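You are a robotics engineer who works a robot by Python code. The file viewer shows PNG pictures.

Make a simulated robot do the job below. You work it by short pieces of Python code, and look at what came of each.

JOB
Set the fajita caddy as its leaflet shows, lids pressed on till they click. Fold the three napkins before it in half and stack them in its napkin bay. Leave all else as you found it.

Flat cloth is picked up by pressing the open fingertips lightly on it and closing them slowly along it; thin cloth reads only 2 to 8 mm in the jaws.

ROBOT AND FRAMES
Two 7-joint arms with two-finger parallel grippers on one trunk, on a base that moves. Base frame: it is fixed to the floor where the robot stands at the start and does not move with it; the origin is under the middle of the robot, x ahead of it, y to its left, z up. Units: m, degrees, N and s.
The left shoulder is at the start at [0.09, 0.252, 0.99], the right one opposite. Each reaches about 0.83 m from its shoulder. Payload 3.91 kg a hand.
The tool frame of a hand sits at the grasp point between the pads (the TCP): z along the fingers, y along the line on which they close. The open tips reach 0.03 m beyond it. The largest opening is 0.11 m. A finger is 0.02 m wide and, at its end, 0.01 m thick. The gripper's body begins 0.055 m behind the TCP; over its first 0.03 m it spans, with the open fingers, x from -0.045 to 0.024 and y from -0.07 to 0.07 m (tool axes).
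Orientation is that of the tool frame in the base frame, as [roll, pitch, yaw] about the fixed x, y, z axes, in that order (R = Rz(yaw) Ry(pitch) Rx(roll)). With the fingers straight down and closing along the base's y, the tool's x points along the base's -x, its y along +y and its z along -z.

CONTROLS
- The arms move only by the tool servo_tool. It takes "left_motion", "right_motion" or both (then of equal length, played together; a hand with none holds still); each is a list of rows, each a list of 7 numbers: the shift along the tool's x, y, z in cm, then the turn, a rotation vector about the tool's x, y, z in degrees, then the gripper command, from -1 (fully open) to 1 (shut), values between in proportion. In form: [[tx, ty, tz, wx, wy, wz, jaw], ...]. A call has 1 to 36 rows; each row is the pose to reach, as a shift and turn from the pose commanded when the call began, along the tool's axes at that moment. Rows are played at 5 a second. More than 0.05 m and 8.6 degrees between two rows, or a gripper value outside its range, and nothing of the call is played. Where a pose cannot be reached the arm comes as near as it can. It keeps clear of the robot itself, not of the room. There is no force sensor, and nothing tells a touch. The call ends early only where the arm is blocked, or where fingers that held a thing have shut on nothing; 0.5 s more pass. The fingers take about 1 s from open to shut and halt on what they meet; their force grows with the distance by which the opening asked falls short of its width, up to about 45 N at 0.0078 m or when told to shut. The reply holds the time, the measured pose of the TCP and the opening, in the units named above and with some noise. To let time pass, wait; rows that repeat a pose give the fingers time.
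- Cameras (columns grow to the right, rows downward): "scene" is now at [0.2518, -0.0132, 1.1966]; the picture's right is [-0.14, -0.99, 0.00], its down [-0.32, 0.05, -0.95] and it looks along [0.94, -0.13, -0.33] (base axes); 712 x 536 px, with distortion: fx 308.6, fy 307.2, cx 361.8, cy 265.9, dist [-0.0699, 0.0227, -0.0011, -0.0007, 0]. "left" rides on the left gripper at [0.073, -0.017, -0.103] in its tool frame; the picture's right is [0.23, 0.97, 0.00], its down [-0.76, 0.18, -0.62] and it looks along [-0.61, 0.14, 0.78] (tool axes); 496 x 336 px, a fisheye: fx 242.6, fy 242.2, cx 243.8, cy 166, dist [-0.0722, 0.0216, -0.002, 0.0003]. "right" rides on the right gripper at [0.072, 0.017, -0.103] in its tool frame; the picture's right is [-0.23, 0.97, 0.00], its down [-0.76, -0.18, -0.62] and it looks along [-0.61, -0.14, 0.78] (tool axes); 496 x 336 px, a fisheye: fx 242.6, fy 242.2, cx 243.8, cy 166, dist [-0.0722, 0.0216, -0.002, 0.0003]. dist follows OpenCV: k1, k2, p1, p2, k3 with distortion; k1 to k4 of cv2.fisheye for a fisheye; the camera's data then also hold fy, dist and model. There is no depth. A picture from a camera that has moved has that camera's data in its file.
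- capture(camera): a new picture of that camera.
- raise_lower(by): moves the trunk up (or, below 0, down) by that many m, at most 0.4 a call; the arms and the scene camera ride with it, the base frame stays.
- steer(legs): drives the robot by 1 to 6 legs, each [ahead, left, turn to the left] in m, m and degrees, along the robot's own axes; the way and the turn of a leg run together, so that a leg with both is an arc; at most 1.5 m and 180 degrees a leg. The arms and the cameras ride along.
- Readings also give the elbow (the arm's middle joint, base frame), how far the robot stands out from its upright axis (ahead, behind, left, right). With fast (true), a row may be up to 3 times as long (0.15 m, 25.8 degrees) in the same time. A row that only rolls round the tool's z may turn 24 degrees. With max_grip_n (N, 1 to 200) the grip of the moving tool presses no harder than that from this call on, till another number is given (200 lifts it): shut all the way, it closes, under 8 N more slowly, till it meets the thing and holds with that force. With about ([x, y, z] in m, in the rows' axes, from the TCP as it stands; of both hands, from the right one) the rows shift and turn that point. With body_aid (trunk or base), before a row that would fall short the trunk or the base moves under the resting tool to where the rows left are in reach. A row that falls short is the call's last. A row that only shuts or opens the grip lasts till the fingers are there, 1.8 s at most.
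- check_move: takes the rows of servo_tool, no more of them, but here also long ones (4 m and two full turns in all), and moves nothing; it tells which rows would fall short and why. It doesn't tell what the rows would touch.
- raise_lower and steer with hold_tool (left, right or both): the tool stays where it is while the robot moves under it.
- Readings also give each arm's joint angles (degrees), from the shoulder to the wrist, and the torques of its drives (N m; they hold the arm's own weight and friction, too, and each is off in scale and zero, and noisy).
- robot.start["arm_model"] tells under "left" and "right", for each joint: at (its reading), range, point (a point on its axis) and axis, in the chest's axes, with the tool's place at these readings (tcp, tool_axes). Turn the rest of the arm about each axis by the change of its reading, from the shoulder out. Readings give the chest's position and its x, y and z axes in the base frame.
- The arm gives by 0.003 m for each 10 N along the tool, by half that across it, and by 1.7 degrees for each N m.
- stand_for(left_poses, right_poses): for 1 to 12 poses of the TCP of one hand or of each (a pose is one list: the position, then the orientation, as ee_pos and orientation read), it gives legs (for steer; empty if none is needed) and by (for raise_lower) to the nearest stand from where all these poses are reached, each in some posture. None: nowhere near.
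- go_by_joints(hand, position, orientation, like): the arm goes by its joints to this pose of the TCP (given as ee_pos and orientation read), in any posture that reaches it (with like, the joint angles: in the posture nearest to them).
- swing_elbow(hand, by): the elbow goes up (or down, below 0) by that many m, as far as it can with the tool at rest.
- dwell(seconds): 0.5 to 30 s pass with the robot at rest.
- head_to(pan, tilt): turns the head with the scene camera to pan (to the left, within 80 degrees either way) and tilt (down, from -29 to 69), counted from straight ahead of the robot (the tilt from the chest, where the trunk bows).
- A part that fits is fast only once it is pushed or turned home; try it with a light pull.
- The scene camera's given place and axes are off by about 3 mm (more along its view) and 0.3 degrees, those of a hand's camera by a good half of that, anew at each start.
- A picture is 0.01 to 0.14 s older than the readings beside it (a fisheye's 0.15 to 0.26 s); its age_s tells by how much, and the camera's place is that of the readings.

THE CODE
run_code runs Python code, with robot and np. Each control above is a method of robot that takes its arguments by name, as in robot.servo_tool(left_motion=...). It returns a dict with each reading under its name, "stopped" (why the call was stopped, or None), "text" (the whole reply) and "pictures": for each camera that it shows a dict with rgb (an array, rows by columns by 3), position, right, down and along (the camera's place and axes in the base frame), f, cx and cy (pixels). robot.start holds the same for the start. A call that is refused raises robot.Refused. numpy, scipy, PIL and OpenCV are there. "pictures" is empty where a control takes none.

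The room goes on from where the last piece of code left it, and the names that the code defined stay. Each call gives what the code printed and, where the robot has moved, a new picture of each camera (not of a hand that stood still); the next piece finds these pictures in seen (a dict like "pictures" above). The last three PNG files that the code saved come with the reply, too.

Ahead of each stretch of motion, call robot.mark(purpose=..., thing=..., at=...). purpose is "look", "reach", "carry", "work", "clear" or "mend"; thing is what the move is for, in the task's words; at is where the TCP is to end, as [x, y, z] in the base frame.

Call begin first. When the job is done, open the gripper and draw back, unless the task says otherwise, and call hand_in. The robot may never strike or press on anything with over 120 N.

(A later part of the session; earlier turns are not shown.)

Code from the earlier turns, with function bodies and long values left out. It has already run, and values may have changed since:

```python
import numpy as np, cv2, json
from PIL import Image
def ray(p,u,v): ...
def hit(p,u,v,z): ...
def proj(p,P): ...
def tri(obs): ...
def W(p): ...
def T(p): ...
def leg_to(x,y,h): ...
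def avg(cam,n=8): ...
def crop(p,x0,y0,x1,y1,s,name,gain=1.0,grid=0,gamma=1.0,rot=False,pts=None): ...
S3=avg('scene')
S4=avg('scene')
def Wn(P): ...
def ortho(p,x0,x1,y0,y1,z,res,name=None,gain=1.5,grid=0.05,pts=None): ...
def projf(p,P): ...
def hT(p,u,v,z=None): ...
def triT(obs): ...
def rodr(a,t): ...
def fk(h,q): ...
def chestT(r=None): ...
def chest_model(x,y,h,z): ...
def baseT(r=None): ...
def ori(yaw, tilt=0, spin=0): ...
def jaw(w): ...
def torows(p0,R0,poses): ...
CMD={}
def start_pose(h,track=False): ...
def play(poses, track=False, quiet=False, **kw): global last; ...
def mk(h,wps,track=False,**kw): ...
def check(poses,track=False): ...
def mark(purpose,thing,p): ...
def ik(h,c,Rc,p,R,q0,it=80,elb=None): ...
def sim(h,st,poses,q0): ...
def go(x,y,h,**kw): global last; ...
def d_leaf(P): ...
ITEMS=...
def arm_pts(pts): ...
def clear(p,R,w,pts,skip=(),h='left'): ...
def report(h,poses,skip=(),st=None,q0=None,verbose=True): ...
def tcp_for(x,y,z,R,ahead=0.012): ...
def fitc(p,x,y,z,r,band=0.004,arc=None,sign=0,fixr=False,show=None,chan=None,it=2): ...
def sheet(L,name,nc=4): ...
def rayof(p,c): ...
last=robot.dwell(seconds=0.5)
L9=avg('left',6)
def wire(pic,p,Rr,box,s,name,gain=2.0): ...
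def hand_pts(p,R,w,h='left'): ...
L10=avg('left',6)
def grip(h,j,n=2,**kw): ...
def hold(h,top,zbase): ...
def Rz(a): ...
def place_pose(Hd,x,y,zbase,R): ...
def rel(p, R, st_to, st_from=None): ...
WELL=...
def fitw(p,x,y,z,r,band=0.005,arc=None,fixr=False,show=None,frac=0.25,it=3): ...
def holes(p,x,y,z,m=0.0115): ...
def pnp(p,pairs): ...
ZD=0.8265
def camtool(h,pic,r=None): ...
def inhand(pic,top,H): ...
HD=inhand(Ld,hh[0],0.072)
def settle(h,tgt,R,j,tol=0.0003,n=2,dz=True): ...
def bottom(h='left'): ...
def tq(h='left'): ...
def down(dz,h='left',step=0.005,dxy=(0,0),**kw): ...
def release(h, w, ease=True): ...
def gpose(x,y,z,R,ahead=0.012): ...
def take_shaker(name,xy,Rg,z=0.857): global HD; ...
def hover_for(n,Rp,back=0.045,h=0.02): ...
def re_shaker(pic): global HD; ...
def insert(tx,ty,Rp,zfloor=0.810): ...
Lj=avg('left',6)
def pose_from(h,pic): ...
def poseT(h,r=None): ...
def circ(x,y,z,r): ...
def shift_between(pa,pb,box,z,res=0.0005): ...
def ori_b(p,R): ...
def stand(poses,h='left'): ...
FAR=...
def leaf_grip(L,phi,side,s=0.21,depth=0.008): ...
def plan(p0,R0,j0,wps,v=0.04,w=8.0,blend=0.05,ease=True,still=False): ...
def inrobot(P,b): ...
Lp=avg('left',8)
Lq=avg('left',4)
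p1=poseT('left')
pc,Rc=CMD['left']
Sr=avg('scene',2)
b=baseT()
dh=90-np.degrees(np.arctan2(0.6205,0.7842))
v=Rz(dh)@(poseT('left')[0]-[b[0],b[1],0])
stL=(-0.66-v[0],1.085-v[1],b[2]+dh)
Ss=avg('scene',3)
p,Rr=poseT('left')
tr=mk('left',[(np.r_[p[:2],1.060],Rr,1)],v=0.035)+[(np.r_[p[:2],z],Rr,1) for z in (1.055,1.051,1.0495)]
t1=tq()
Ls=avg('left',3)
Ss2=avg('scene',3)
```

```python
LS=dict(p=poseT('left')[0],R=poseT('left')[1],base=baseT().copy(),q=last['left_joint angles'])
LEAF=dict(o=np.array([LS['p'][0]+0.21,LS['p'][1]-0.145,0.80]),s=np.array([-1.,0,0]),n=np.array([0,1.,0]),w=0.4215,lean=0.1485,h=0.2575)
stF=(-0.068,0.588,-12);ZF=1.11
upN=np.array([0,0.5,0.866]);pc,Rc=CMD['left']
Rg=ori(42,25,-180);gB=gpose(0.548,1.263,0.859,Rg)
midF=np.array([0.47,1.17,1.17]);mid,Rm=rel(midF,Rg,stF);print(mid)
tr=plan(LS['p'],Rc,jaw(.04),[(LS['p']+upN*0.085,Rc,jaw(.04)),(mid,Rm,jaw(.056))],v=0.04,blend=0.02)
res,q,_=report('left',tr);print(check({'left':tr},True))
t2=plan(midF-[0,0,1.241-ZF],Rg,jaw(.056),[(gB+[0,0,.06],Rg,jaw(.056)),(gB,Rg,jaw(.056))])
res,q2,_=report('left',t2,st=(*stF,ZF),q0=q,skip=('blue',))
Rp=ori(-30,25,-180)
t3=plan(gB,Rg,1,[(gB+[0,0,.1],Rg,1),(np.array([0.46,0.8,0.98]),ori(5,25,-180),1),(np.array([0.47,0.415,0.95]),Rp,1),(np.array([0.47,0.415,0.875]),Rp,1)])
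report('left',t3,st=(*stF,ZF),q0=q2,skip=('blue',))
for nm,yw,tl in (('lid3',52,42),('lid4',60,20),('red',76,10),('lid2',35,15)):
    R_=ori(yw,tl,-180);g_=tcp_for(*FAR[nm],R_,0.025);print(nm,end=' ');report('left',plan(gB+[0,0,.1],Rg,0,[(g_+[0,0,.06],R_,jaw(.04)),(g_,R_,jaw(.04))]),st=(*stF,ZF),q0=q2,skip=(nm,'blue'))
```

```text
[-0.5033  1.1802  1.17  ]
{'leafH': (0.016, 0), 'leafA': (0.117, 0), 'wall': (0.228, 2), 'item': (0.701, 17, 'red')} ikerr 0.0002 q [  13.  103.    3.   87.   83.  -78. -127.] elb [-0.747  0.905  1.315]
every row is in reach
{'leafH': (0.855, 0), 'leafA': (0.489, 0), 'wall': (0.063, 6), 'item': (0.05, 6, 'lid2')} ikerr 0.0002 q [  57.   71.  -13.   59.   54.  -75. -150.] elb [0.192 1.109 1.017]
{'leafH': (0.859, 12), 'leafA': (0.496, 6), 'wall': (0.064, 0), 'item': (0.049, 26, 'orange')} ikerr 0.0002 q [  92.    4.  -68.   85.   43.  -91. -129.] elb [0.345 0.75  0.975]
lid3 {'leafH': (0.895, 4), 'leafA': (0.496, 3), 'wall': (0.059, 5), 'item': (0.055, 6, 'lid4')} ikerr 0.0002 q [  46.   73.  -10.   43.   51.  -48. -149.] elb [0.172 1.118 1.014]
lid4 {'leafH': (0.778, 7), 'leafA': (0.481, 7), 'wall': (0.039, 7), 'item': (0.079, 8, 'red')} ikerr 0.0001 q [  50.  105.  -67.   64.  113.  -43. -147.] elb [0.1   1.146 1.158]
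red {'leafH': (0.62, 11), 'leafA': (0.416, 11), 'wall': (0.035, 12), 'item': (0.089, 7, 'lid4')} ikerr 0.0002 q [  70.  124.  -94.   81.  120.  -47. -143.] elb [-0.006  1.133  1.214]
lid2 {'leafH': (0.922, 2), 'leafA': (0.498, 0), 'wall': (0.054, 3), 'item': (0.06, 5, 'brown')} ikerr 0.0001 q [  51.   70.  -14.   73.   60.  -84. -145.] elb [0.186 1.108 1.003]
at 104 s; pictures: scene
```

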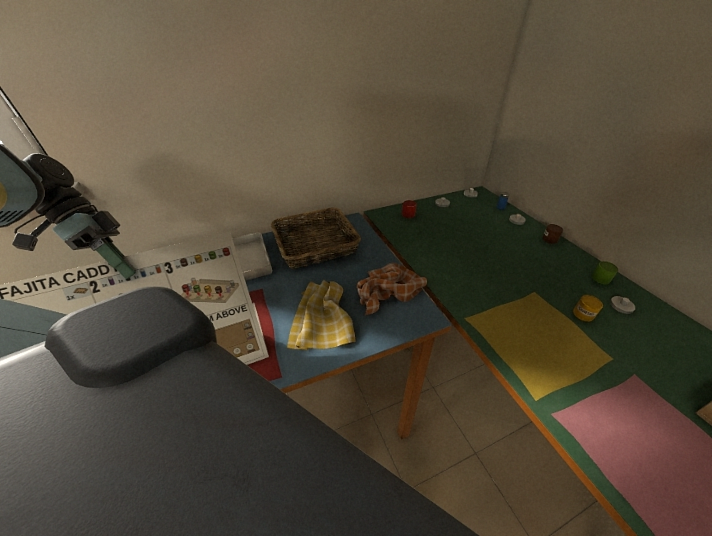

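```python
mark('clear','leaflet',LS['p']+upN*0.085)
pc,Rc=CMD['left']
play({'left':[(LS['p'],Rc,jaw(.04))]+tr},track=True)
mark('reach','blue shaker',gB)
go(*stF)
St=avg('scene',2)
if not last['stopped']:
    last=robot.raise_lower(by=ZF-last['chest position'][2]);CMD.clear();print(last['stopped'],last['chest position'],last['chest axes'],poseT('left')[0],last['left_joint angles'],T(last['left_elbow']),baseT())
```

```text
left n 19 at [-0.5024  1.1796  1.1696] err [ 0.9 -0.6 -0.4] rot 0.1 w 0.0547 q [13.1, 105.6, 0.4, 86.8, 85.5, -75.7, -126.9] elb [-0.7462  0.9019  1.3271] chest z 1.2417
base [ -0.0748   0.5937 -10.8   ] None t 111.5 [0.51, 0.28, 0.73, 0.54]
None [1.057, -0.7409, 1.1047] [[0.2698, -0.8217, -0.502], [0.9501, 0.3119, 0.0], [0.1566, -0.477, 0.8649]] [0.453  1.1874 1.0397] [56.9, 108.7, -24.5, 94.5, 87.1, -76.4, -127.4] [0.0854 1.1441 1.192 ] [ -0.0746   0.5937 -10.8   ]
at 114 s; pictures: scene, right, left
```

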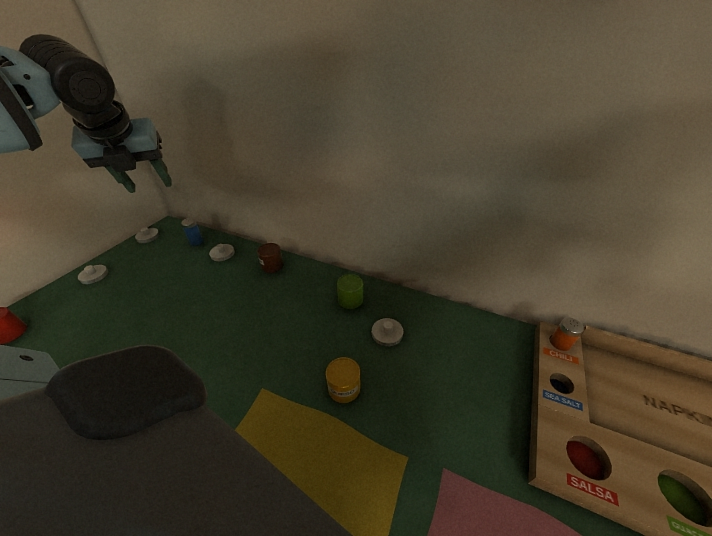

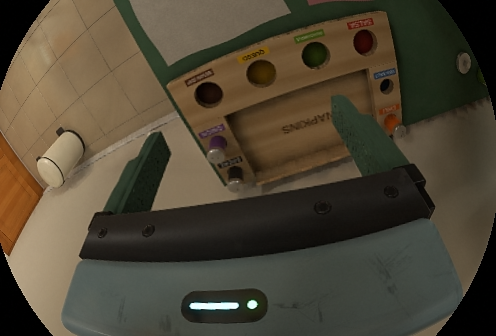

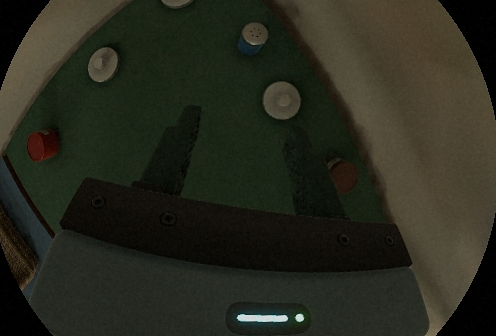

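```python
print(chestT()[0],inrobot(chestT()[0],baseT()))
Lt=avg('left',6);St=avg('scene',6);Rt=avg('right',6)
bl=hT(Lt,255,33,0.871);print(bl)
gB=gpose(*bl[:2],0.859,Rg)
tr=mk('left',[(gB+[-0.004,-0.004,0.055],Rg,jaw(.056))],still=True)
report('left',tr+[(gB,Rg,jaw(.056))],skip=('blue',));print(check({'left':tr+[(gB,Rg,jaw(.056))]}))
play({'left':tr})
Lu=avg('left',6);sh=[]
c=fitc(Lu,*bl[:2],0.868,0.016,show=sh,band=0.008);hh=holes(Lu,*c[0][:2],0.872);print(c,hh)
crop(Lu,0,0,496,336,3,'a.png',2.0,50)
```

```text
[-0.0209  0.5833  1.1047] [ 0.0547 -0.0002  1.1047]
[0.5476 1.2701 0.871 ]
{'leafH': (0.841, 0), 'leafA': (0.481, 0), 'wall': (0.063, 8), 'item': (0.055, 8, 'lid2')} ikerr 0.0001 q [  64.   69.  -14.   59.   52.  -77. -152.] elb [0.193 1.113 1.008]
every row is in reach
left n 8 at [0.5394 1.263  0.9239] err [ 0.4 -0.6 -0.9] rot 0.3 w 0.0547 q [68.7, 72.3, -14.1, 62.3, 52.6, -83.4, -150.9] elb [0.1918 1.1193 1.027 ] chest z 1.1041
(array([0.5542, 1.2699, 0.868 ]), 0.01587527510063663, 0.2) (array([0.554 , 1.2699, 0.872 ]), 0.005754668207501525, 0.07)
at 115 s; pictures: scene, left, a.png
```

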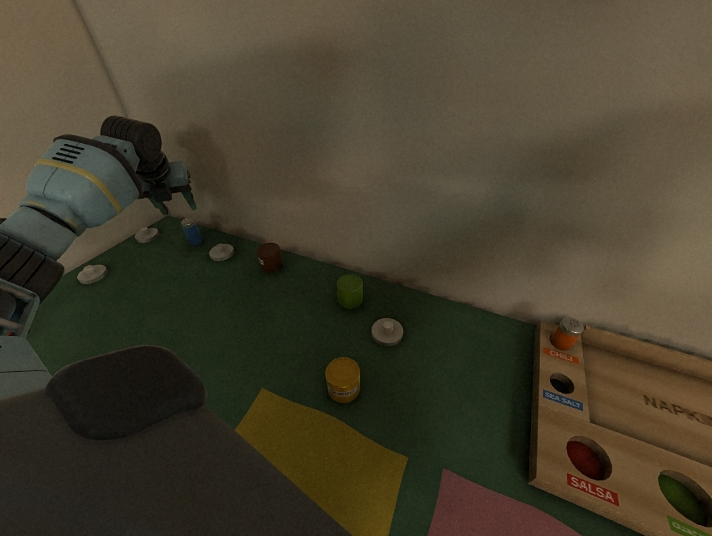

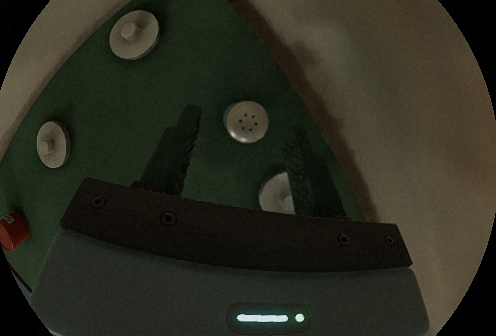

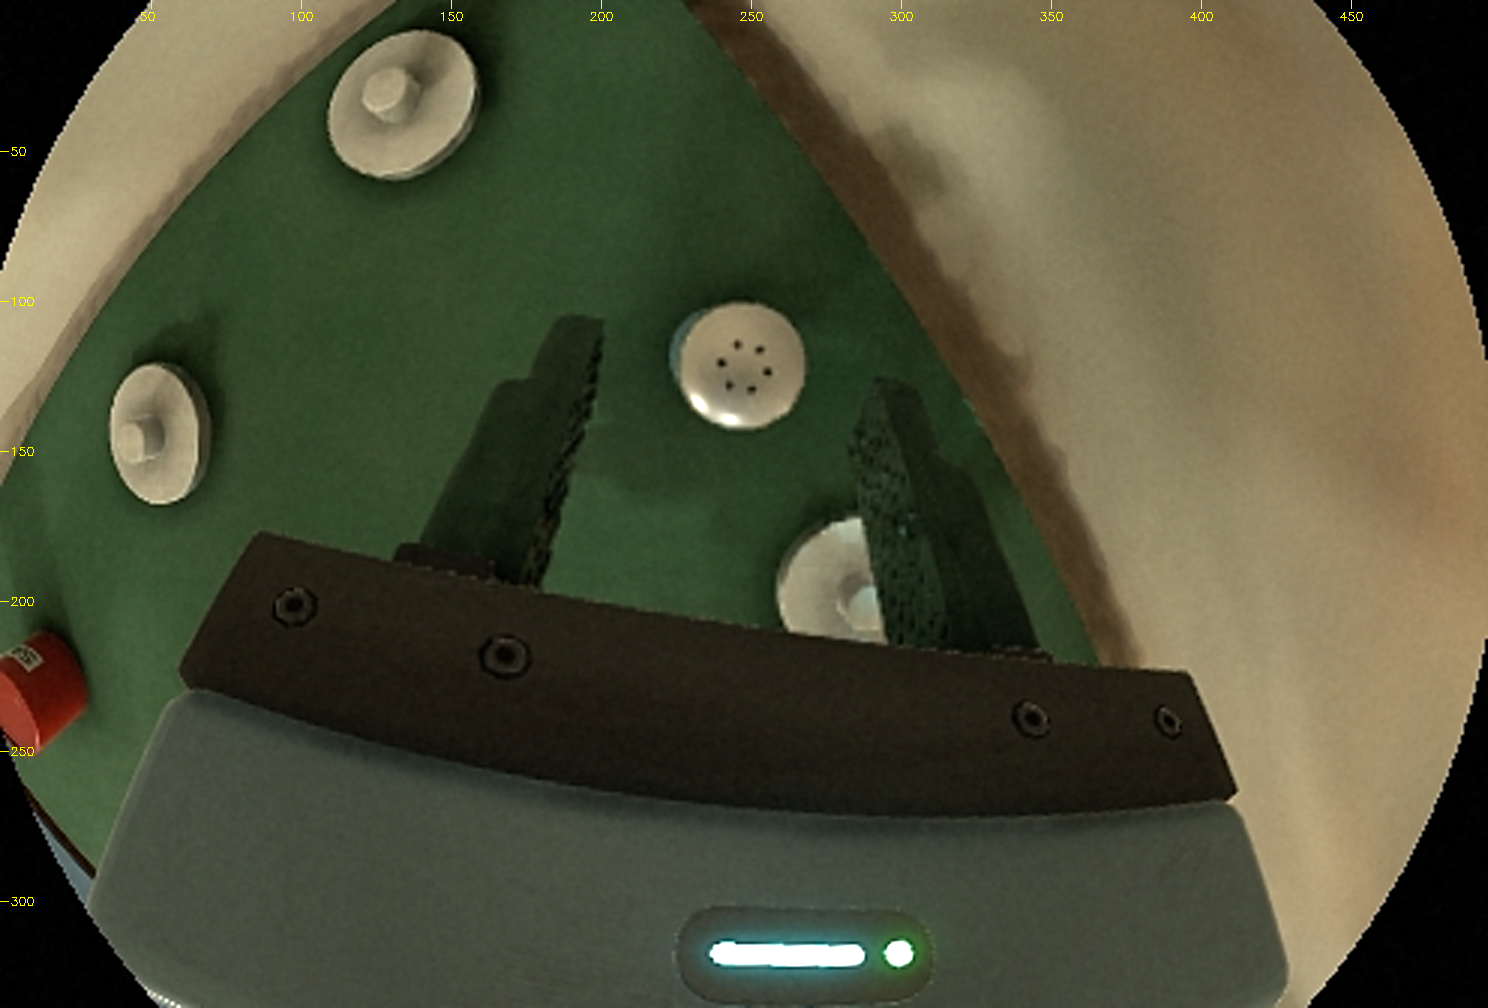

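```python
def gpose(x,y,z,R,ahead=0.012): return tcp_for(x,y,z,R,ahead)+R[:,1]*0.0012
ITEMS['blue'][:2]=hh[0][:2]
mark('reach','blue shaker',gpose(*hh[0][:2],0.857,Rg))
Lk=take_shaker('blue',hh[0][:2],Rg,0.857)
assert 0.028<last['left_gripper_width']<0.038
Rp=ori(-25,25,-180);WELL['salt']=[0.473,0.414]
hv=hover_for('salt',Rp,back=0.04);p,Rr=poseT('left')
tr=mk('left',[(p+[-0.004,-0.004,0.10],Rg,1),(np.array([0.46,0.8,0.99]),ori(8,25,-180),1),(hv+[0,0.07,0.045],Rp,1),(hv,Rp,1)],v=0.046,blend=0.04,still=True)
fin=place_pose(HD,*WELL['salt'],0.81,Rp)
res,_,_=report('left',tr+[(fin,Rp,1)]);print(check({'left':tr+[(fin,Rp,1)]}))
```

```text
left n 3 at [0.5513 1.2653 0.8674] err [ 0.3 -0.3 -0.5] rot 0.3 w 0.033 q [67.2, 68.0, -15.6, 56.5, 50.8, -76.5, -152.7] elb [0.2017 1.1083 1.0059] chest z 1.1041
holes (array([0.5536, 1.2678, 0.8715]), 0.00573081247381807, 0.04) z by ring 0.8696324632081879
{'top': array([ 0.0048, -0.0004, -0.0023]), 'H': 0.072}
{'leafH': (0.861, 10), 'leafA': (0.494, 5), 'wall': (0.057, 0), 'item': (0.049, 25, 'orange')} ikerr 0.0002 q [ 100.    1.  -72.   83.   45.  -91. -121.] elb [0.351 0.748 0.988]
every row is in reach
at 118 s; pictures: scene, left
```

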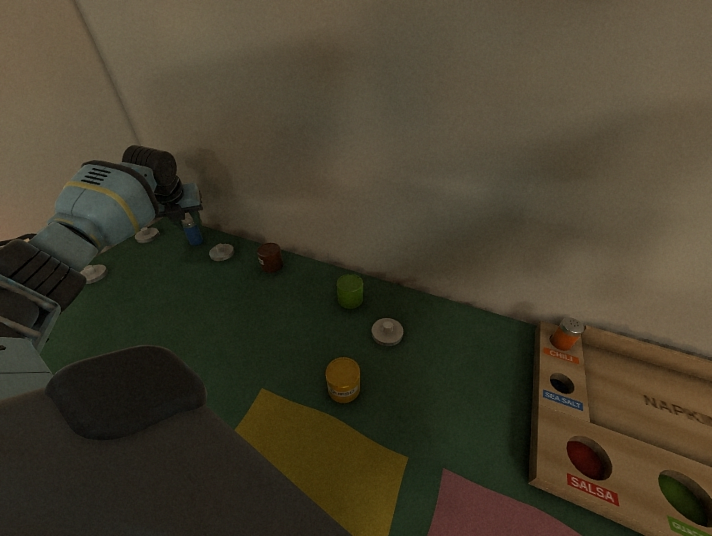

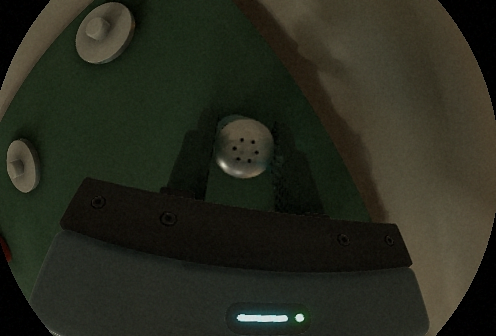

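```python
mark('carry','blue shaker',fin)
play({'left':tr})
Ll=avg('left',6);sh=[]
wl=fitw(Ll,*WELL['salt'],ZD,0.0176,show=sh,band=0.008);print(wl)
re_shaker(Ll)
sheet(sh,'b.png')
```

```text
left n 25 at [0.4332 0.4324 0.9152] err [-0.3  0.4  0.8] rot 0.3 w 0.033 q [110.0, 6.2, -79.7, 94.6, 56.6, -91.5, -110.2] elb [0.3685 0.7721 1.0398] chest z 1.1035
(array([0.4745, 0.4117, 0.8265]), 0.0176390922845089, 0.13)
in hand (array([0.436 , 0.4312, 0.9168]), 0.005850589976772238, 0.06) {'top': array([ 0.0034, -0.0001, -0.0002]), 'H': 0.072}
at 124 s; pictures: scene, left, b.png
```

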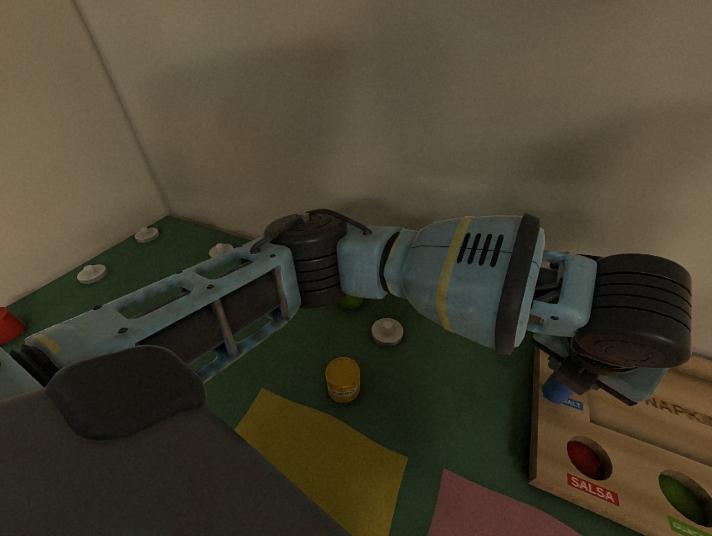

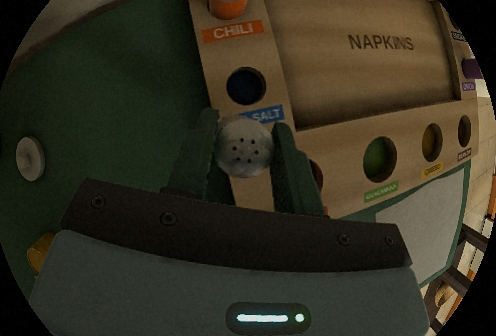

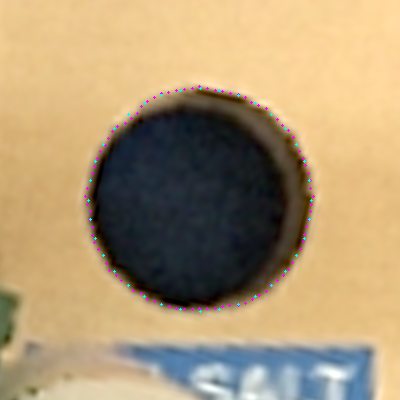

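```python
ok=insert(wl[0][0]+0.0005,wl[0][1]+0.0003,Rp)
```

```text
left n 4 at [0.4719 0.4132 0.901 ] err [-0.3  0.1  0.1] rot 0.1 w 0.033 q [109.8, 2.7, -80.2, 82.8, 56.0, -86.7, -116.7] elb [0.3641 0.7518 1.038 ] chest z 1.1035
off mm [ 0.3808 -0.115 ]
left n 3 at [0.4721 0.4124 0.891 ] err [-0.4 -0.7  0.1] rot 0.3 w 0.033 q [108.8, 2.8, -80.7, 82.5, 55.3, -85.6, -116.7] elb [0.3631 0.7522 1.032 ] chest z 1.1035
bottom [0.4747 0.411  0.8206] ez 0.0001033091796815988 [ 0.46  2.25  0.02 -0.21 -0.1  -0.44  0.01]
left n 3 at [0.4721 0.4124 0.8788] err [-0.4 -0.7  0.4] rot 0.3 w 0.033 q [107.7, 2.8, -81.3, 82.2, 54.4, -84.7, -116.6] elb [0.3623 0.7526 1.0262] chest z 1.1036
dtorque [-1.02  0.08 -0.15  0.17 -0.1  -0.16 -0.11]
bottom [0.4746 0.411  0.8084]
at 127 s; pictures: scene, left
```

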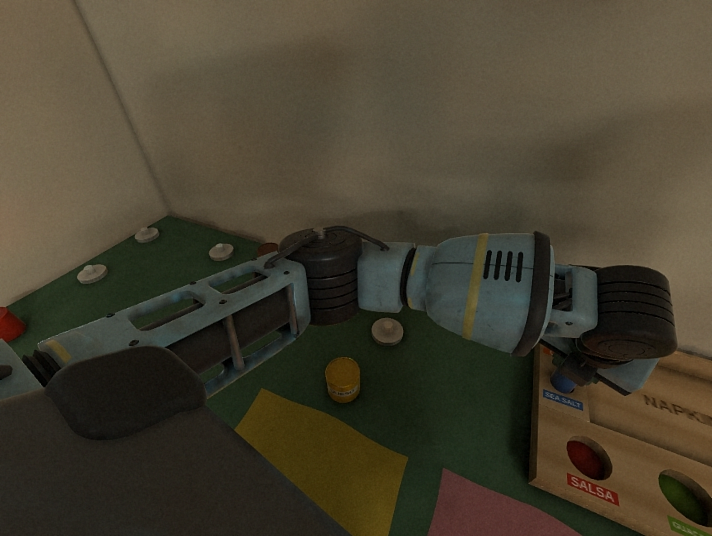

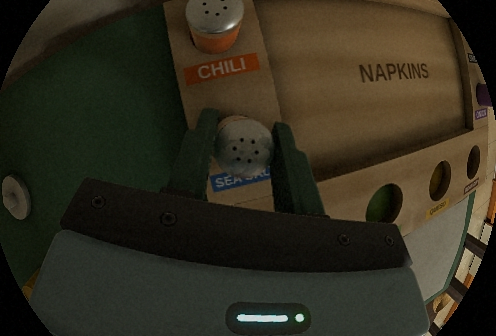

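```python
ITEMS['blue']=[0.4745,0.4115,0.017,0.883]
rd=fitc(Lt,*hT(Lt,39,147,0.851),0.025);print(rd)
br=fitc(L10,*hT(L10,122,29,0.851),0.025);print(br)
gr=fitc(Lj,*hT(Lj,358,58,0.851),0.025);print(gr)
CUP=dict(red=rd[0][:2],brown=br[0][:2],green=gr[0][:2],yellow=np.array([0.346,0.731]))
def unwrap(p,xy,z0=0.80,z1=0.851,r=0.0245):
    a=np.radians(np.arange(-180,180,0.5));zs=np.linspace(z1,z0,110)
    P=np.stack([np.broadcast_to(xy[0]+r*np.cos(a),(110,720)),np.broadcast_to(xy[1]+r*np.sin(a),(110,720)),np.broadcast_to(zs[:,None],(110,720))],-1)
    uv=projf(p,Wn(P.reshape(-1,3))).astype(np.float32)
    im=cv2.remap(p.get('rgbf',p['rgb']).astype(np.float32),uv[:,0].reshape(110,720),uv[:,1].reshape(110,720),cv2.INTER_CUBIC)
    c=T(p['position'])[:2]-xy;vis=(np.cos(a)*c[0]+np.sin(a)*c[1])>r;im[:,~vis]=0
    im=np.ascontiguousarray(np.clip(im/np.percentile(im[:,vis],99.5)*255,0,255).astype(np.uint8))
    for d in range(-150,180,30): cv2.putText(im,str(d),((d+180)*2-12,12),0,.38,(0,255,255),1);cv2.line(im,((d+180)*2,14),((d+180)*2,20),(0,255,255))
    return im
rows=[[unwrap(Lt,CUP['red']),unwrap(Lu,CUP['red'])],[unwrap(Lp,CUP['brown']),unwrap(Lt,CUP['brown'])],[unwrap(L10,CUP['green']),unwrap(Lp,CUP['green'])],[unwrap(St,CUP['yellow'],.809,.86),unwrap(S4,CUP['yellow'],.809,.86)],[unwrap(Lq,CUP['brown']),unwrap(L9,CUP['green'])]]
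Image.fromarray(np.vstack([np.hstack(r_) for r_ in rows])).save('a.png')
crop(S3,65,262,155,305,14,'b.png',1.8)
crop(Sr,150,212,225,260,16,'c.png',1.8)
```

```text
(array([0.1773, 1.3685, 0.851 ]), 0.026362500189237963, 0.82)
(array([0.556 , 1.0117, 0.851 ]), 0.026281415319813872, 0.92)
(array([0.5176, 0.8119, 0.851 ]), 0.024333806293404082, 0.52)
at 127 s; pictures: a.png, b.png, c.png
```

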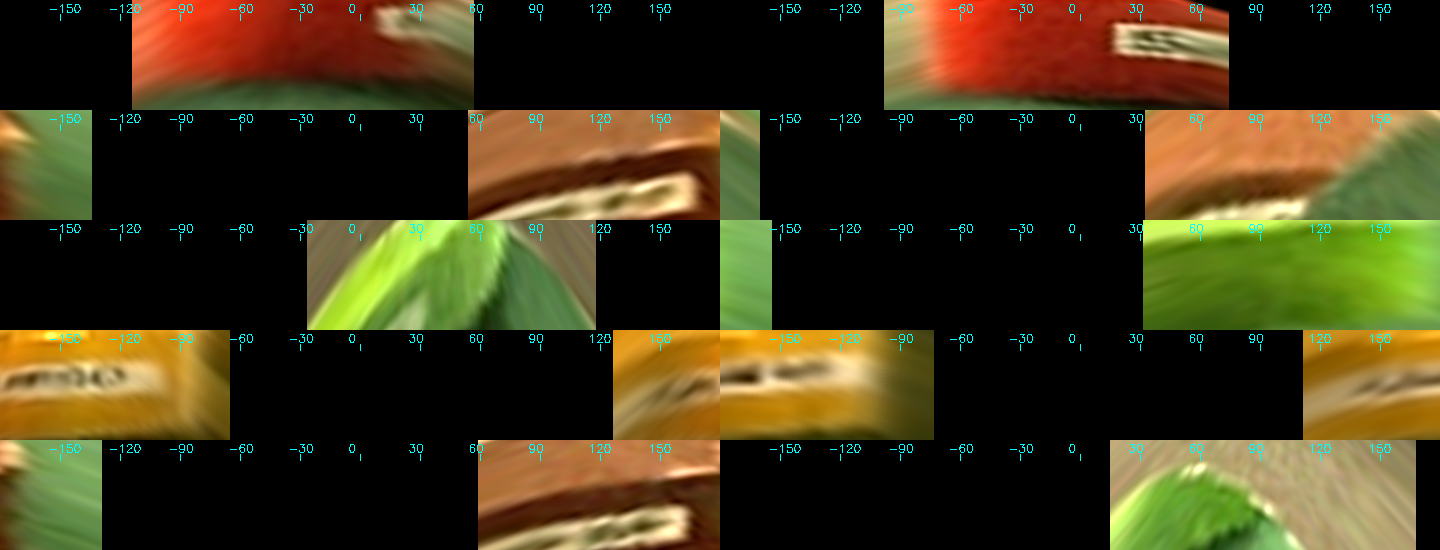

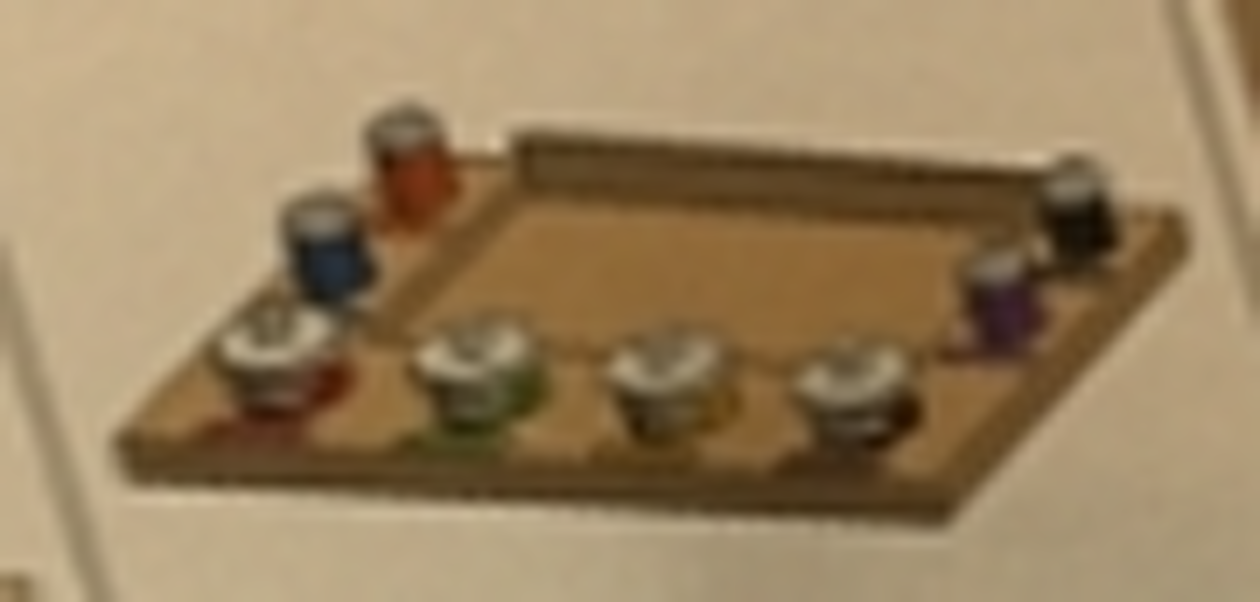

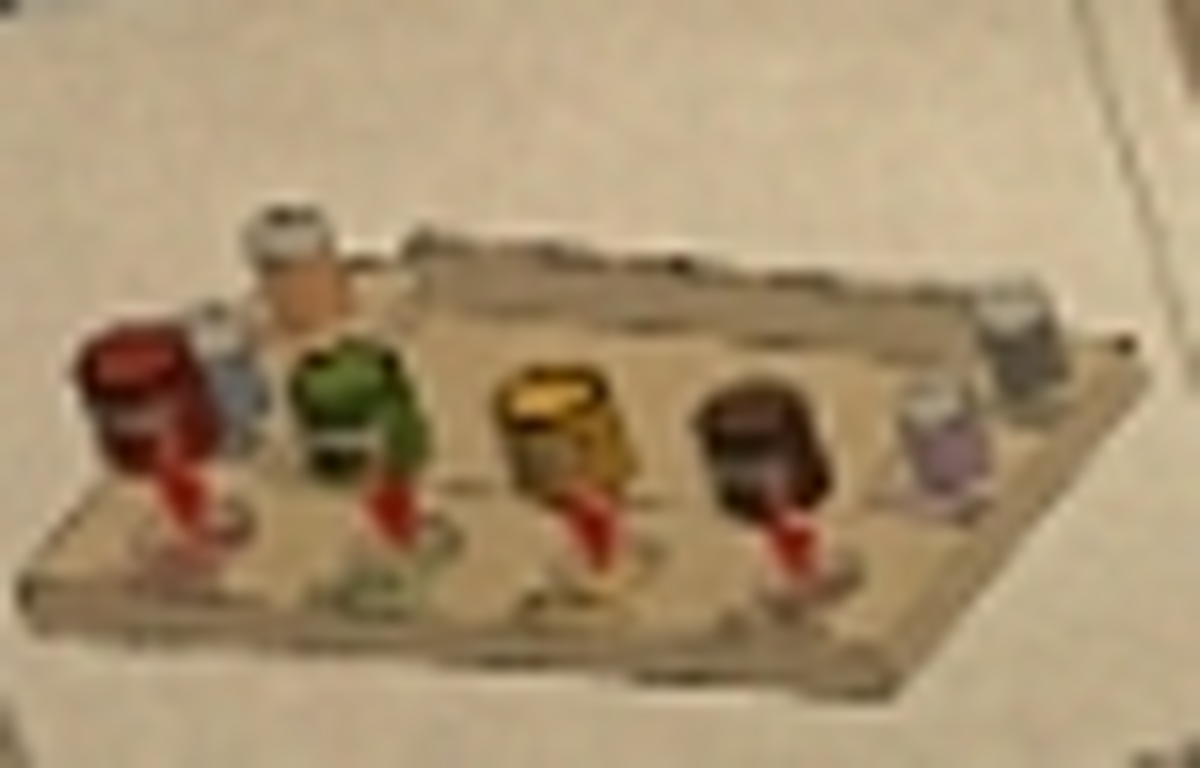

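```python
def vert(phi): return ori(phi,0,-180)   # fingers down, camera toward bearing phi
def arcwp(pts,phis,jw,tilts=None):
    return [(np.array(p_,float),ori(f,0 if tilts is None else tilts[i],-180),jw[i] if isinstance(jw,(list,tuple)) else jw) for i,(p_,f) in enumerate(zip(pts,phis))]
ITEMS['red'][:2]=CUP['red'];ITEMS['green'][:2]=CUP['green']
Rg=vert(135);g=np.r_[CUP['red'],0.859]
p0=poseT('left')[0]
tr=plan(p0,Rp,jaw(.056),[(p0+[-0.003,0.002,0.085],Rp,jaw(.056)),(np.array([0.44,0.85,0.98]),ori(45,10,-180),jaw(.07)),(g+[0.06,-0.06,0.10],vert(125),jaw(.075)),(g+[0,0,0.055],Rg,jaw(.075))],v=0.046,blend=0.04,still=True)
res,q,_=report('left',tr+[(g,Rg,jaw(.075))],skip=('blue','red'));print(check({'left':tr+[(g,Rg,jaw(.075))]},True))
Rp2=vert(238);f=np.array([0.371,0.385,0.87])
t2=plan(g,Rg,1,[(g+[0,0,.09],Rg,1),(np.array([0.42,0.9,0.97]),vert(185),1),(f+[0.01,0.02,0.06],Rp2,1),(f,Rp2,1)])
report('left',t2,q0=q,skip=('red',))
print(np.round([o[0] for o in sim('left',(*baseT(),1.104),t2,q)][::4]))
```

```text
{'leafH': (0.623, 26), 'leafA': (0.374, 27), 'wall': (0.049, 26), 'item': (0.04, 0, 'orange')} ikerr 0.0001 q [103. 119. -96.  70. 106. -73. -86.] elb [-0.027  1.152  1.13 ]
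every row is in reach
{'leafH': (0.615, 4), 'leafA': (0.363, 4), 'wall': (0.049, 0), 'item': (0.061, 30, 'blue')} ikerr 0.0001 q [ 104.   -9.  -75.   73.   69. -102.  146.] elb [0.335 0.687 1.009]
[[ 100.  119.  -92.   70.  103.  -77.  -85.]
 [  94.  124.  -76.   90.  102.  -85.  -59.]
 [  90.  118.  -66.  111.  101.  -86.  -15.]
 [  87.   96.  -51.  118.   97.  -96.   28.]
 [  92.   66.  -49.  116.   89. -111.   66.]
 [  98.   42.  -58.  115.   85. -113.  105.]
 [ 101.   17.  -65.  101.   79. -112.  132.]
 [ 103.   -6.  -71.   75.   71. -106.  145.]]
at 127 s; pictures: scene
```

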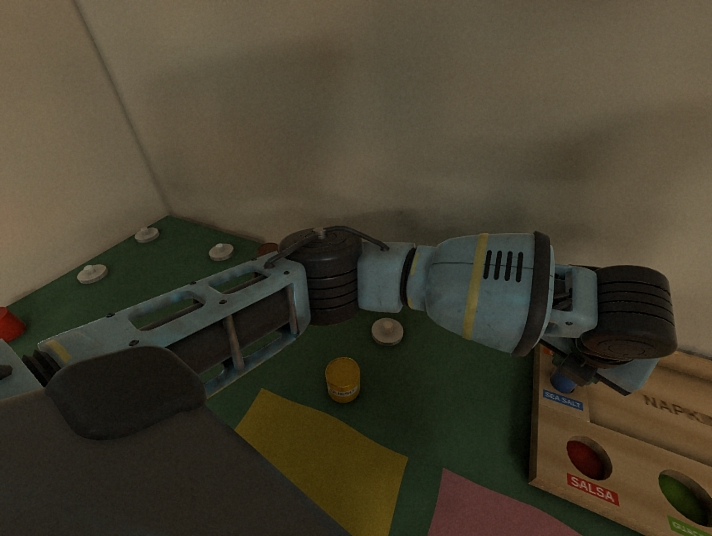

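```python
mark('clear','blue shaker',p0+[0,0,0.085])
release('left',0.056)
mark('reach','salsa cup',g)
play({'left':tr},track=True)
Lv=avg('left',6);sh=[]
c=fitc(Lv,*CUP['red'],0.851,0.025,show=sh,band=0.006);print(c)
sheet(sh,'b.png');crop(Lv,0,0,496,336,3,'a.png',2.0,50)
Image.fromarray(unwrap(Lv,c[0][:2])).save('c.png')
```

```text
left n 28 at [0.1757 1.3676 0.9161] err [-1.6 -0.8  2.1] rot 0.3 w 0.0736 q [120.9, 121.0, -87.8, 70.6, 88.8, -92.8, -84.6] elb [-0.0429  1.15    1.093 ] chest z 1.1037
(array([0.1694, 1.3717, 0.851 ]), 0.024724926735207164, 0.49)
at 133 s; pictures: scene, left, b.png, a.png, c.png
```

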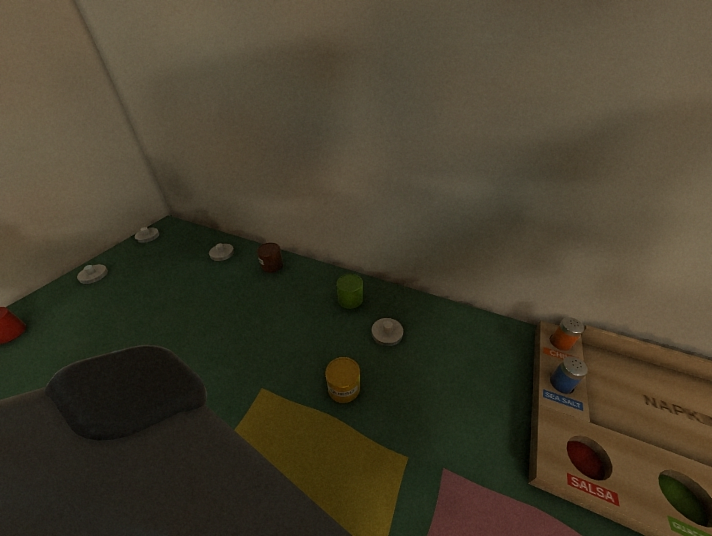

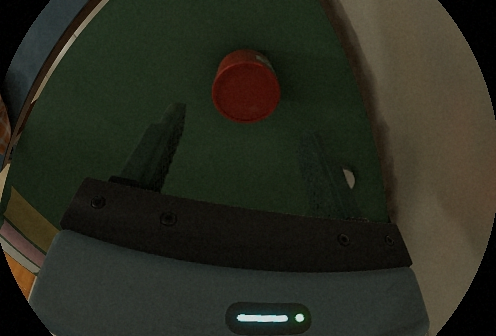

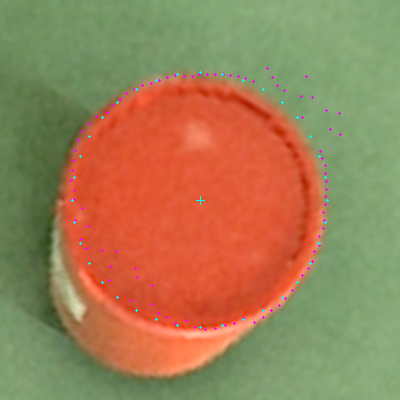

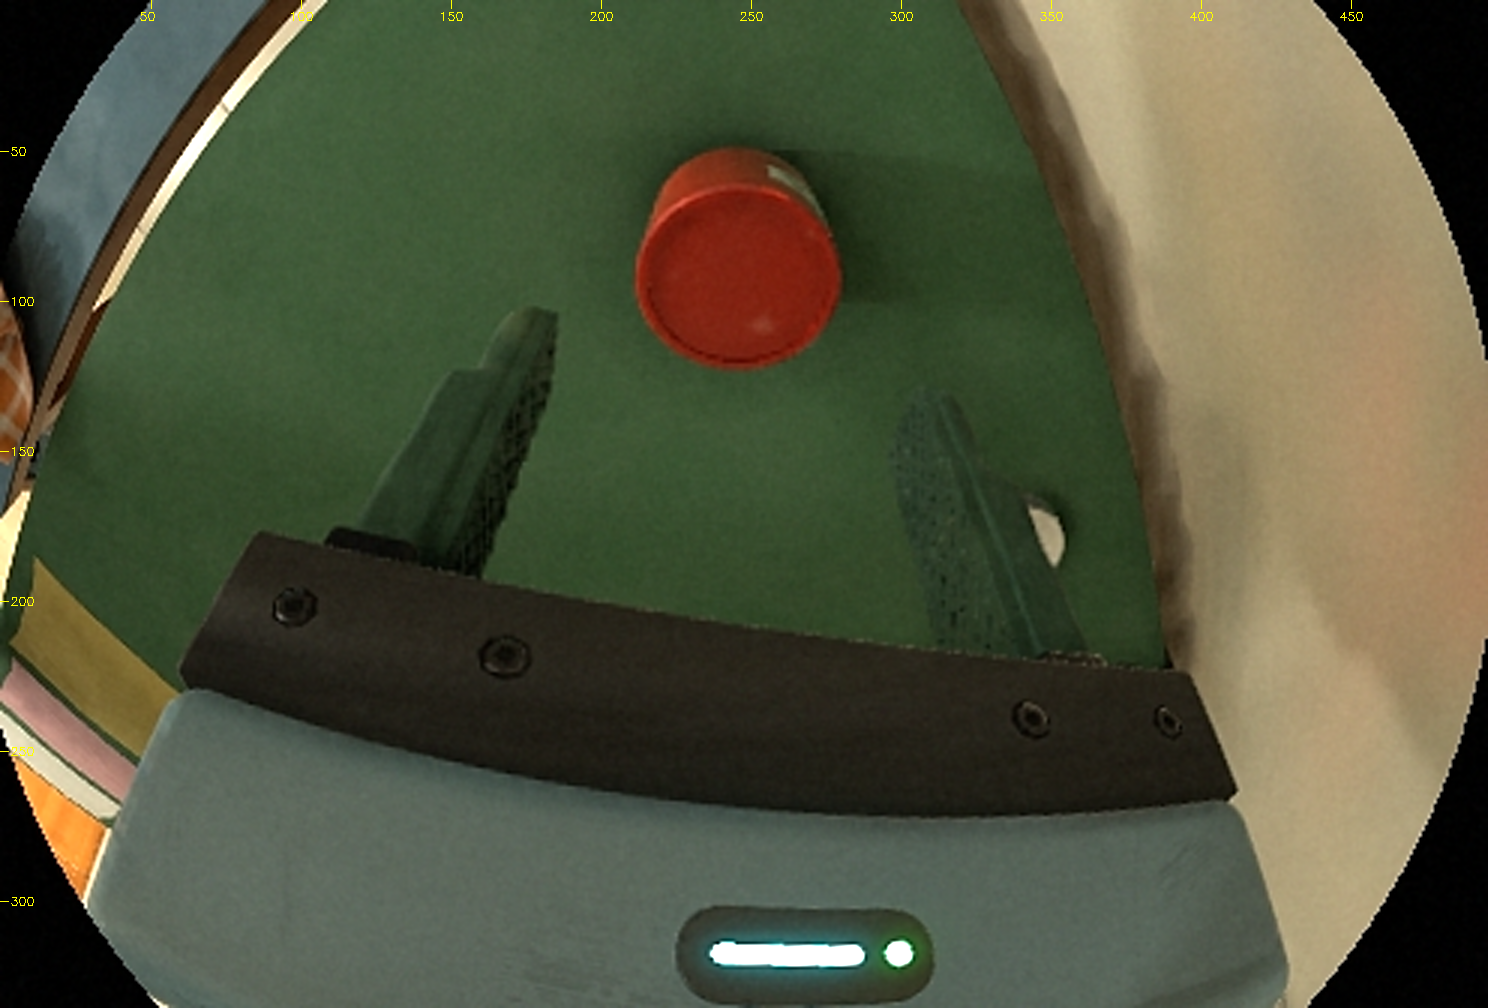

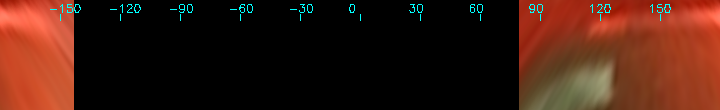

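```python
CH=dict(red=[1,-1,0],brown=[1,-1,0],yellow=[1,0,-0.5],green=[0.3,1,-1.5])
def bearing_to_cam(pic,xy):
    d=T(pic['position'])[:2]-np.array(xy)[:2];return np.degrees(np.arctan2(d[1],d[0]))
def cup_top(pic,name,xy,z,r=0.0248,show=None,band=0.004,arcs=((80,280),),fixr=False):
    b=bearing_to_cam(pic,xy);return fitc(pic,xy[0],xy[1],z,r,band=band,arc=[(b+a0,b+a1) for a0,a1 in arcs],sign=-1,chan=CH[name],show=show,it=3,fixr=fixr)
def cup_bot(pic,name,xy,z,r=0.0245,show=None,band=0.004,half=65,fixr=False):
    b=bearing_to_cam(pic,xy);return fitc(pic,xy[0],xy[1],z,r,band=band,arc=[(b-half,b+half)],sign=-1,chan=CH[name],show=show,it=3,fixr=fixr)
sh=[]
ct=cup_top(Lv,'red',c[0],0.851,show=sh);cb=cup_bot(Lv,'red',c[0],0.800,show=sh);print(ct,cb)
g=gpose(*ct[0][:2],0.859,Rg,0)
mark('reach','salsa cup',g)
play({'left':mk('left',[(g,Rg,jaw(.07))],v=0.03)+[(g,Rg,jaw(.07))]})
Lw=avg('left',6)
for z in (0.845,0.849,0.853):
    print(z,cup_top(Lv,'red',hT(*rayof(Lv,ct[0]),z),z)[:2],cup_top(Lw,'red',hT(*rayof(Lw,ct[0]),z),z,show=sh if z==0.849 else None)[:2])
print(cup_bot(Lw,'red',ct[0],0.800,show=sh))
sheet(sh,'b.png')
```

```text
(array([0.1679, 1.3734, 0.851 ]), 0.025453826176306017, 0.1) (array([0.1688, 1.3726, 0.8   ]), 0.02636112508725453, 0.13)
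left n 3 at [0.1696 1.3742 0.8592] err [ 0.9 -0.1  0.2] rot 0.4 w 0.0696 q [124.0, 121.0, -98.6, 69.0, 89.7, -84.0, -86.1] elb [-0.0427  1.15    1.08  ] chest z 1.1037
0.845 (array([0.1699, 1.3722, 0.845 ]), 0.026348678540529517) (array([0.1744, 1.3688, 0.845 ]), 0.02674642117493677)
0.849 (array([0.1686, 1.373 , 0.849 ]), 0.0257375299085398) (array([0.1721, 1.3703, 0.849 ]), 0.02582717440743247)
0.853 (array([0.1673, 1.3738, 0.853 ]), 0.025136909803177416) (array([0.1698, 1.3718, 0.853 ]), 0.02492086069007871)
(array([0.1717, 1.37  , 0.8   ]), 0.025988096966881504, 0.1)
at 134 s; pictures: scene, left, b.png
```

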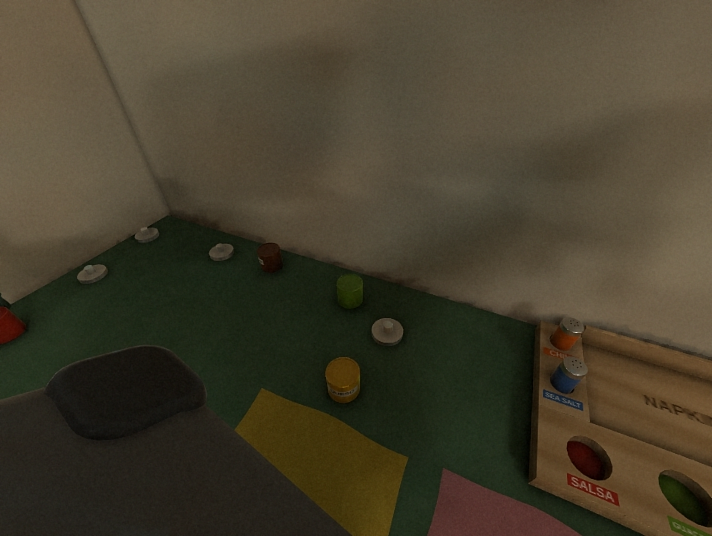

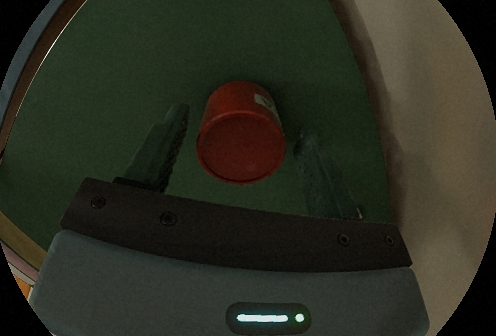

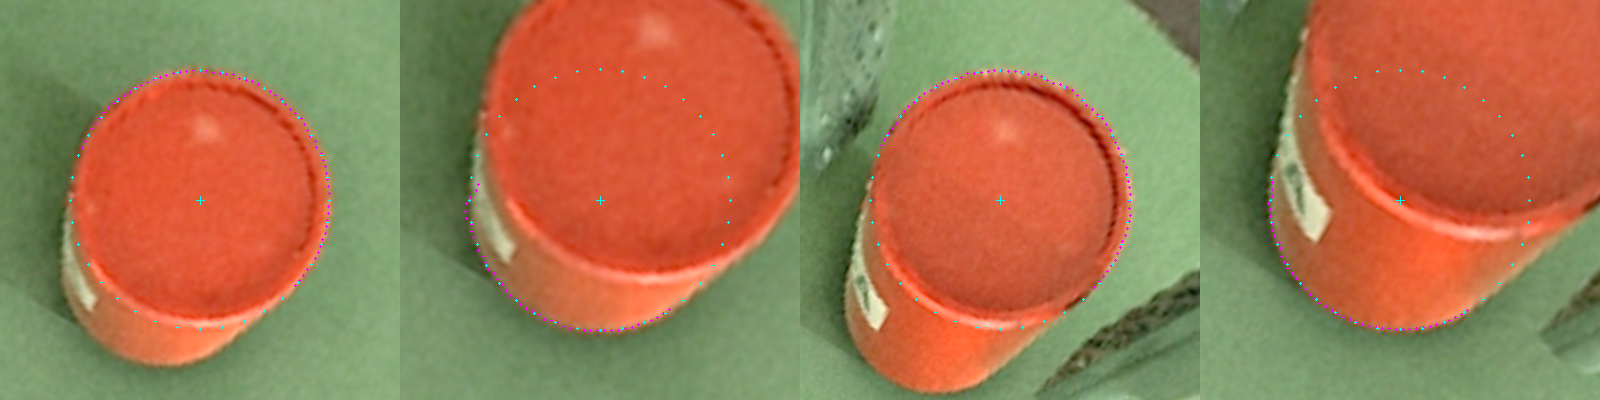

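```python
def still(cam='left',n=6):
    global last
    last=robot.dwell(seconds=0.5);return avg(cam,n)
g=gpose(0.1717,1.370,0.859,Rg,0)
play({'left':[(g,Rg,jaw(.064)),(g,Rg,1.0)]},max_grip_n=25)
Lx=avg('left',6);sh=[]
ct=cup_top(Lx,'red',[0.1717,1.370],0.850,0.0255,show=sh,arcs=((125,235),),fixr=True);cb=cup_bot(Lx,'red',ct[0],0.7995,0.0255,show=sh,half=50,fixr=True);print(ct,cb)
sheet(sh,'b.png')
```

```text
left n 2 at [0.1719 1.3713 0.8591] err [-0.7  0.5  0.1] rot 0.2 w 0.0512 q [124.0, 121.0, -98.6, 69.4, 90.1, -84.1, -85.8] elb [-0.0429  1.15    1.0789] chest z 1.1037
(array([0.1714, 1.3714, 0.85  ]), 0.0255, 0.1) (array([0.171 , 1.3711, 0.7995]), 0.0255, 0.1)
at 136 s; pictures: scene, left, b.png
```

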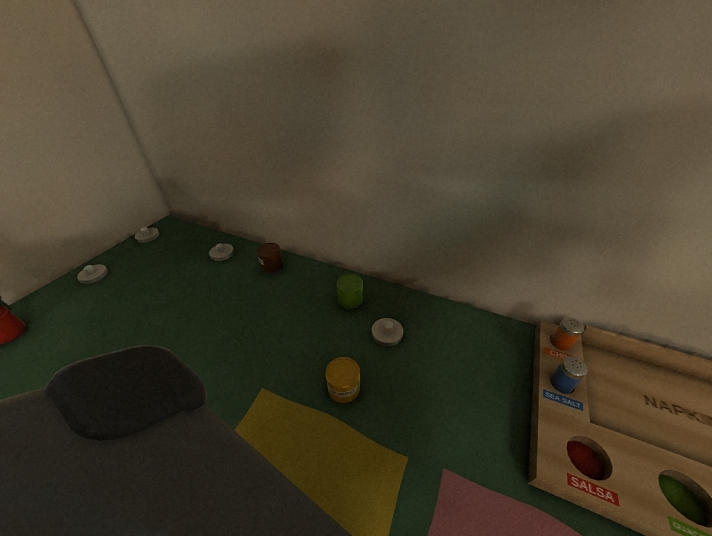

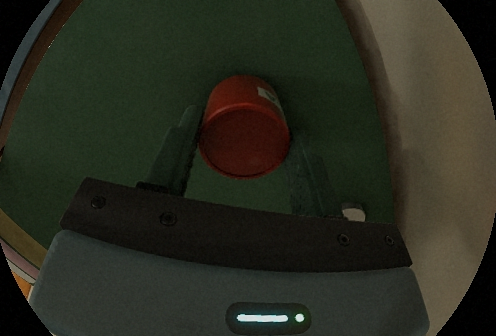

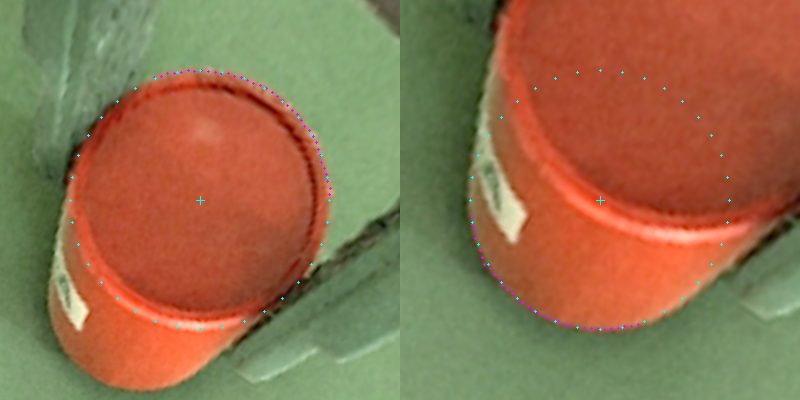

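```python
def bearing_vec(b): return np.array([np.cos(np.radians(b)),np.sin(np.radians(b))])
HD=inhand(Lx,[0.1712,1.3712,0.850],0.0505);print(HD);ITEMS.pop('red')
WELL.update(salsa=[0.371,0.383],guac=[0.370,0.279],queso=[0.369,0.176],bean=[0.368,0.072])
phi=241;Rp=vert(phi)
def cup_hover(n,phi,Rp,back=0.04): return place_pose(HD,*(np.array(WELL[n])-back*bearing_vec(phi+13)),ZD+0.022,Rp)
hv=cup_hover('salsa',phi,Rp);fin=place_pose(HD,*WELL['salsa'],0.81,Rp);p,Rr=poseT('left')
tr=mk('left',[(p+[0.003,-0.003,0.08],Rg,1),(np.array([0.43,0.92,0.95]),vert(190),1),(hv+[0.0,0.07,0.03],Rp,1),(hv,Rp,1)],v=0.044,blend=0.04)
res,_,e=report('left',tr+[(fin,Rp,1)]);ck=check({'left':tr+[(fin,Rp,1)]});print(ck)
assert ck.startswith('every') and res['item'][0]>0.015
mark('carry','salsa cup',fin)
play({'left':tr})
Ly=still();sh=[]
b=phi+13
wl=fitw(Ly,*WELL['salsa'],ZD,0.0266,show=sh,band=0.007,arc=[(b-110,b+110)]);print(wl)
bt=bottom();cb=cup_bot(Ly,'red',bt,bt[2],0.0255,show=sh,half=50,fixr=True);print(bt,cb)
sheet(sh,'b.png');crop(Ly,0,0,496,336,2,'a.png',2.0,50)
```

```text
{'top': array([ 0.0004, -0.0006,  0.0091]), 'H': 0.0505}
{'leafH': (0.615, 3), 'leafA': (0.348, 3), 'wall': (0.047, 0), 'item': (0.059, 27, 'blue')} ikerr 0.0001 q [116.  -8. -90.  72.  85. -89. 152.] elb [0.348 0.692 1.067]
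every row is in reach
left n 27 at [0.3839 0.4224 0.9092] err [2.2 0.3 1.1] rot 0.4 w 0.0512 q [119.3, -0.8, -88.3, 80.3, 89.2, -91.5, 153.1] elb [0.3636 0.7303 1.091 ] chest z 1.1052
(array([0.3732, 0.3825, 0.8265]), 0.02669706331806545, 0.1)
[0.3841 0.4219 0.8496] (array([0.384 , 0.4219, 0.8496]), 0.0255, 0.11)
at 142 s; pictures: scene, left, b.png, a.png
```

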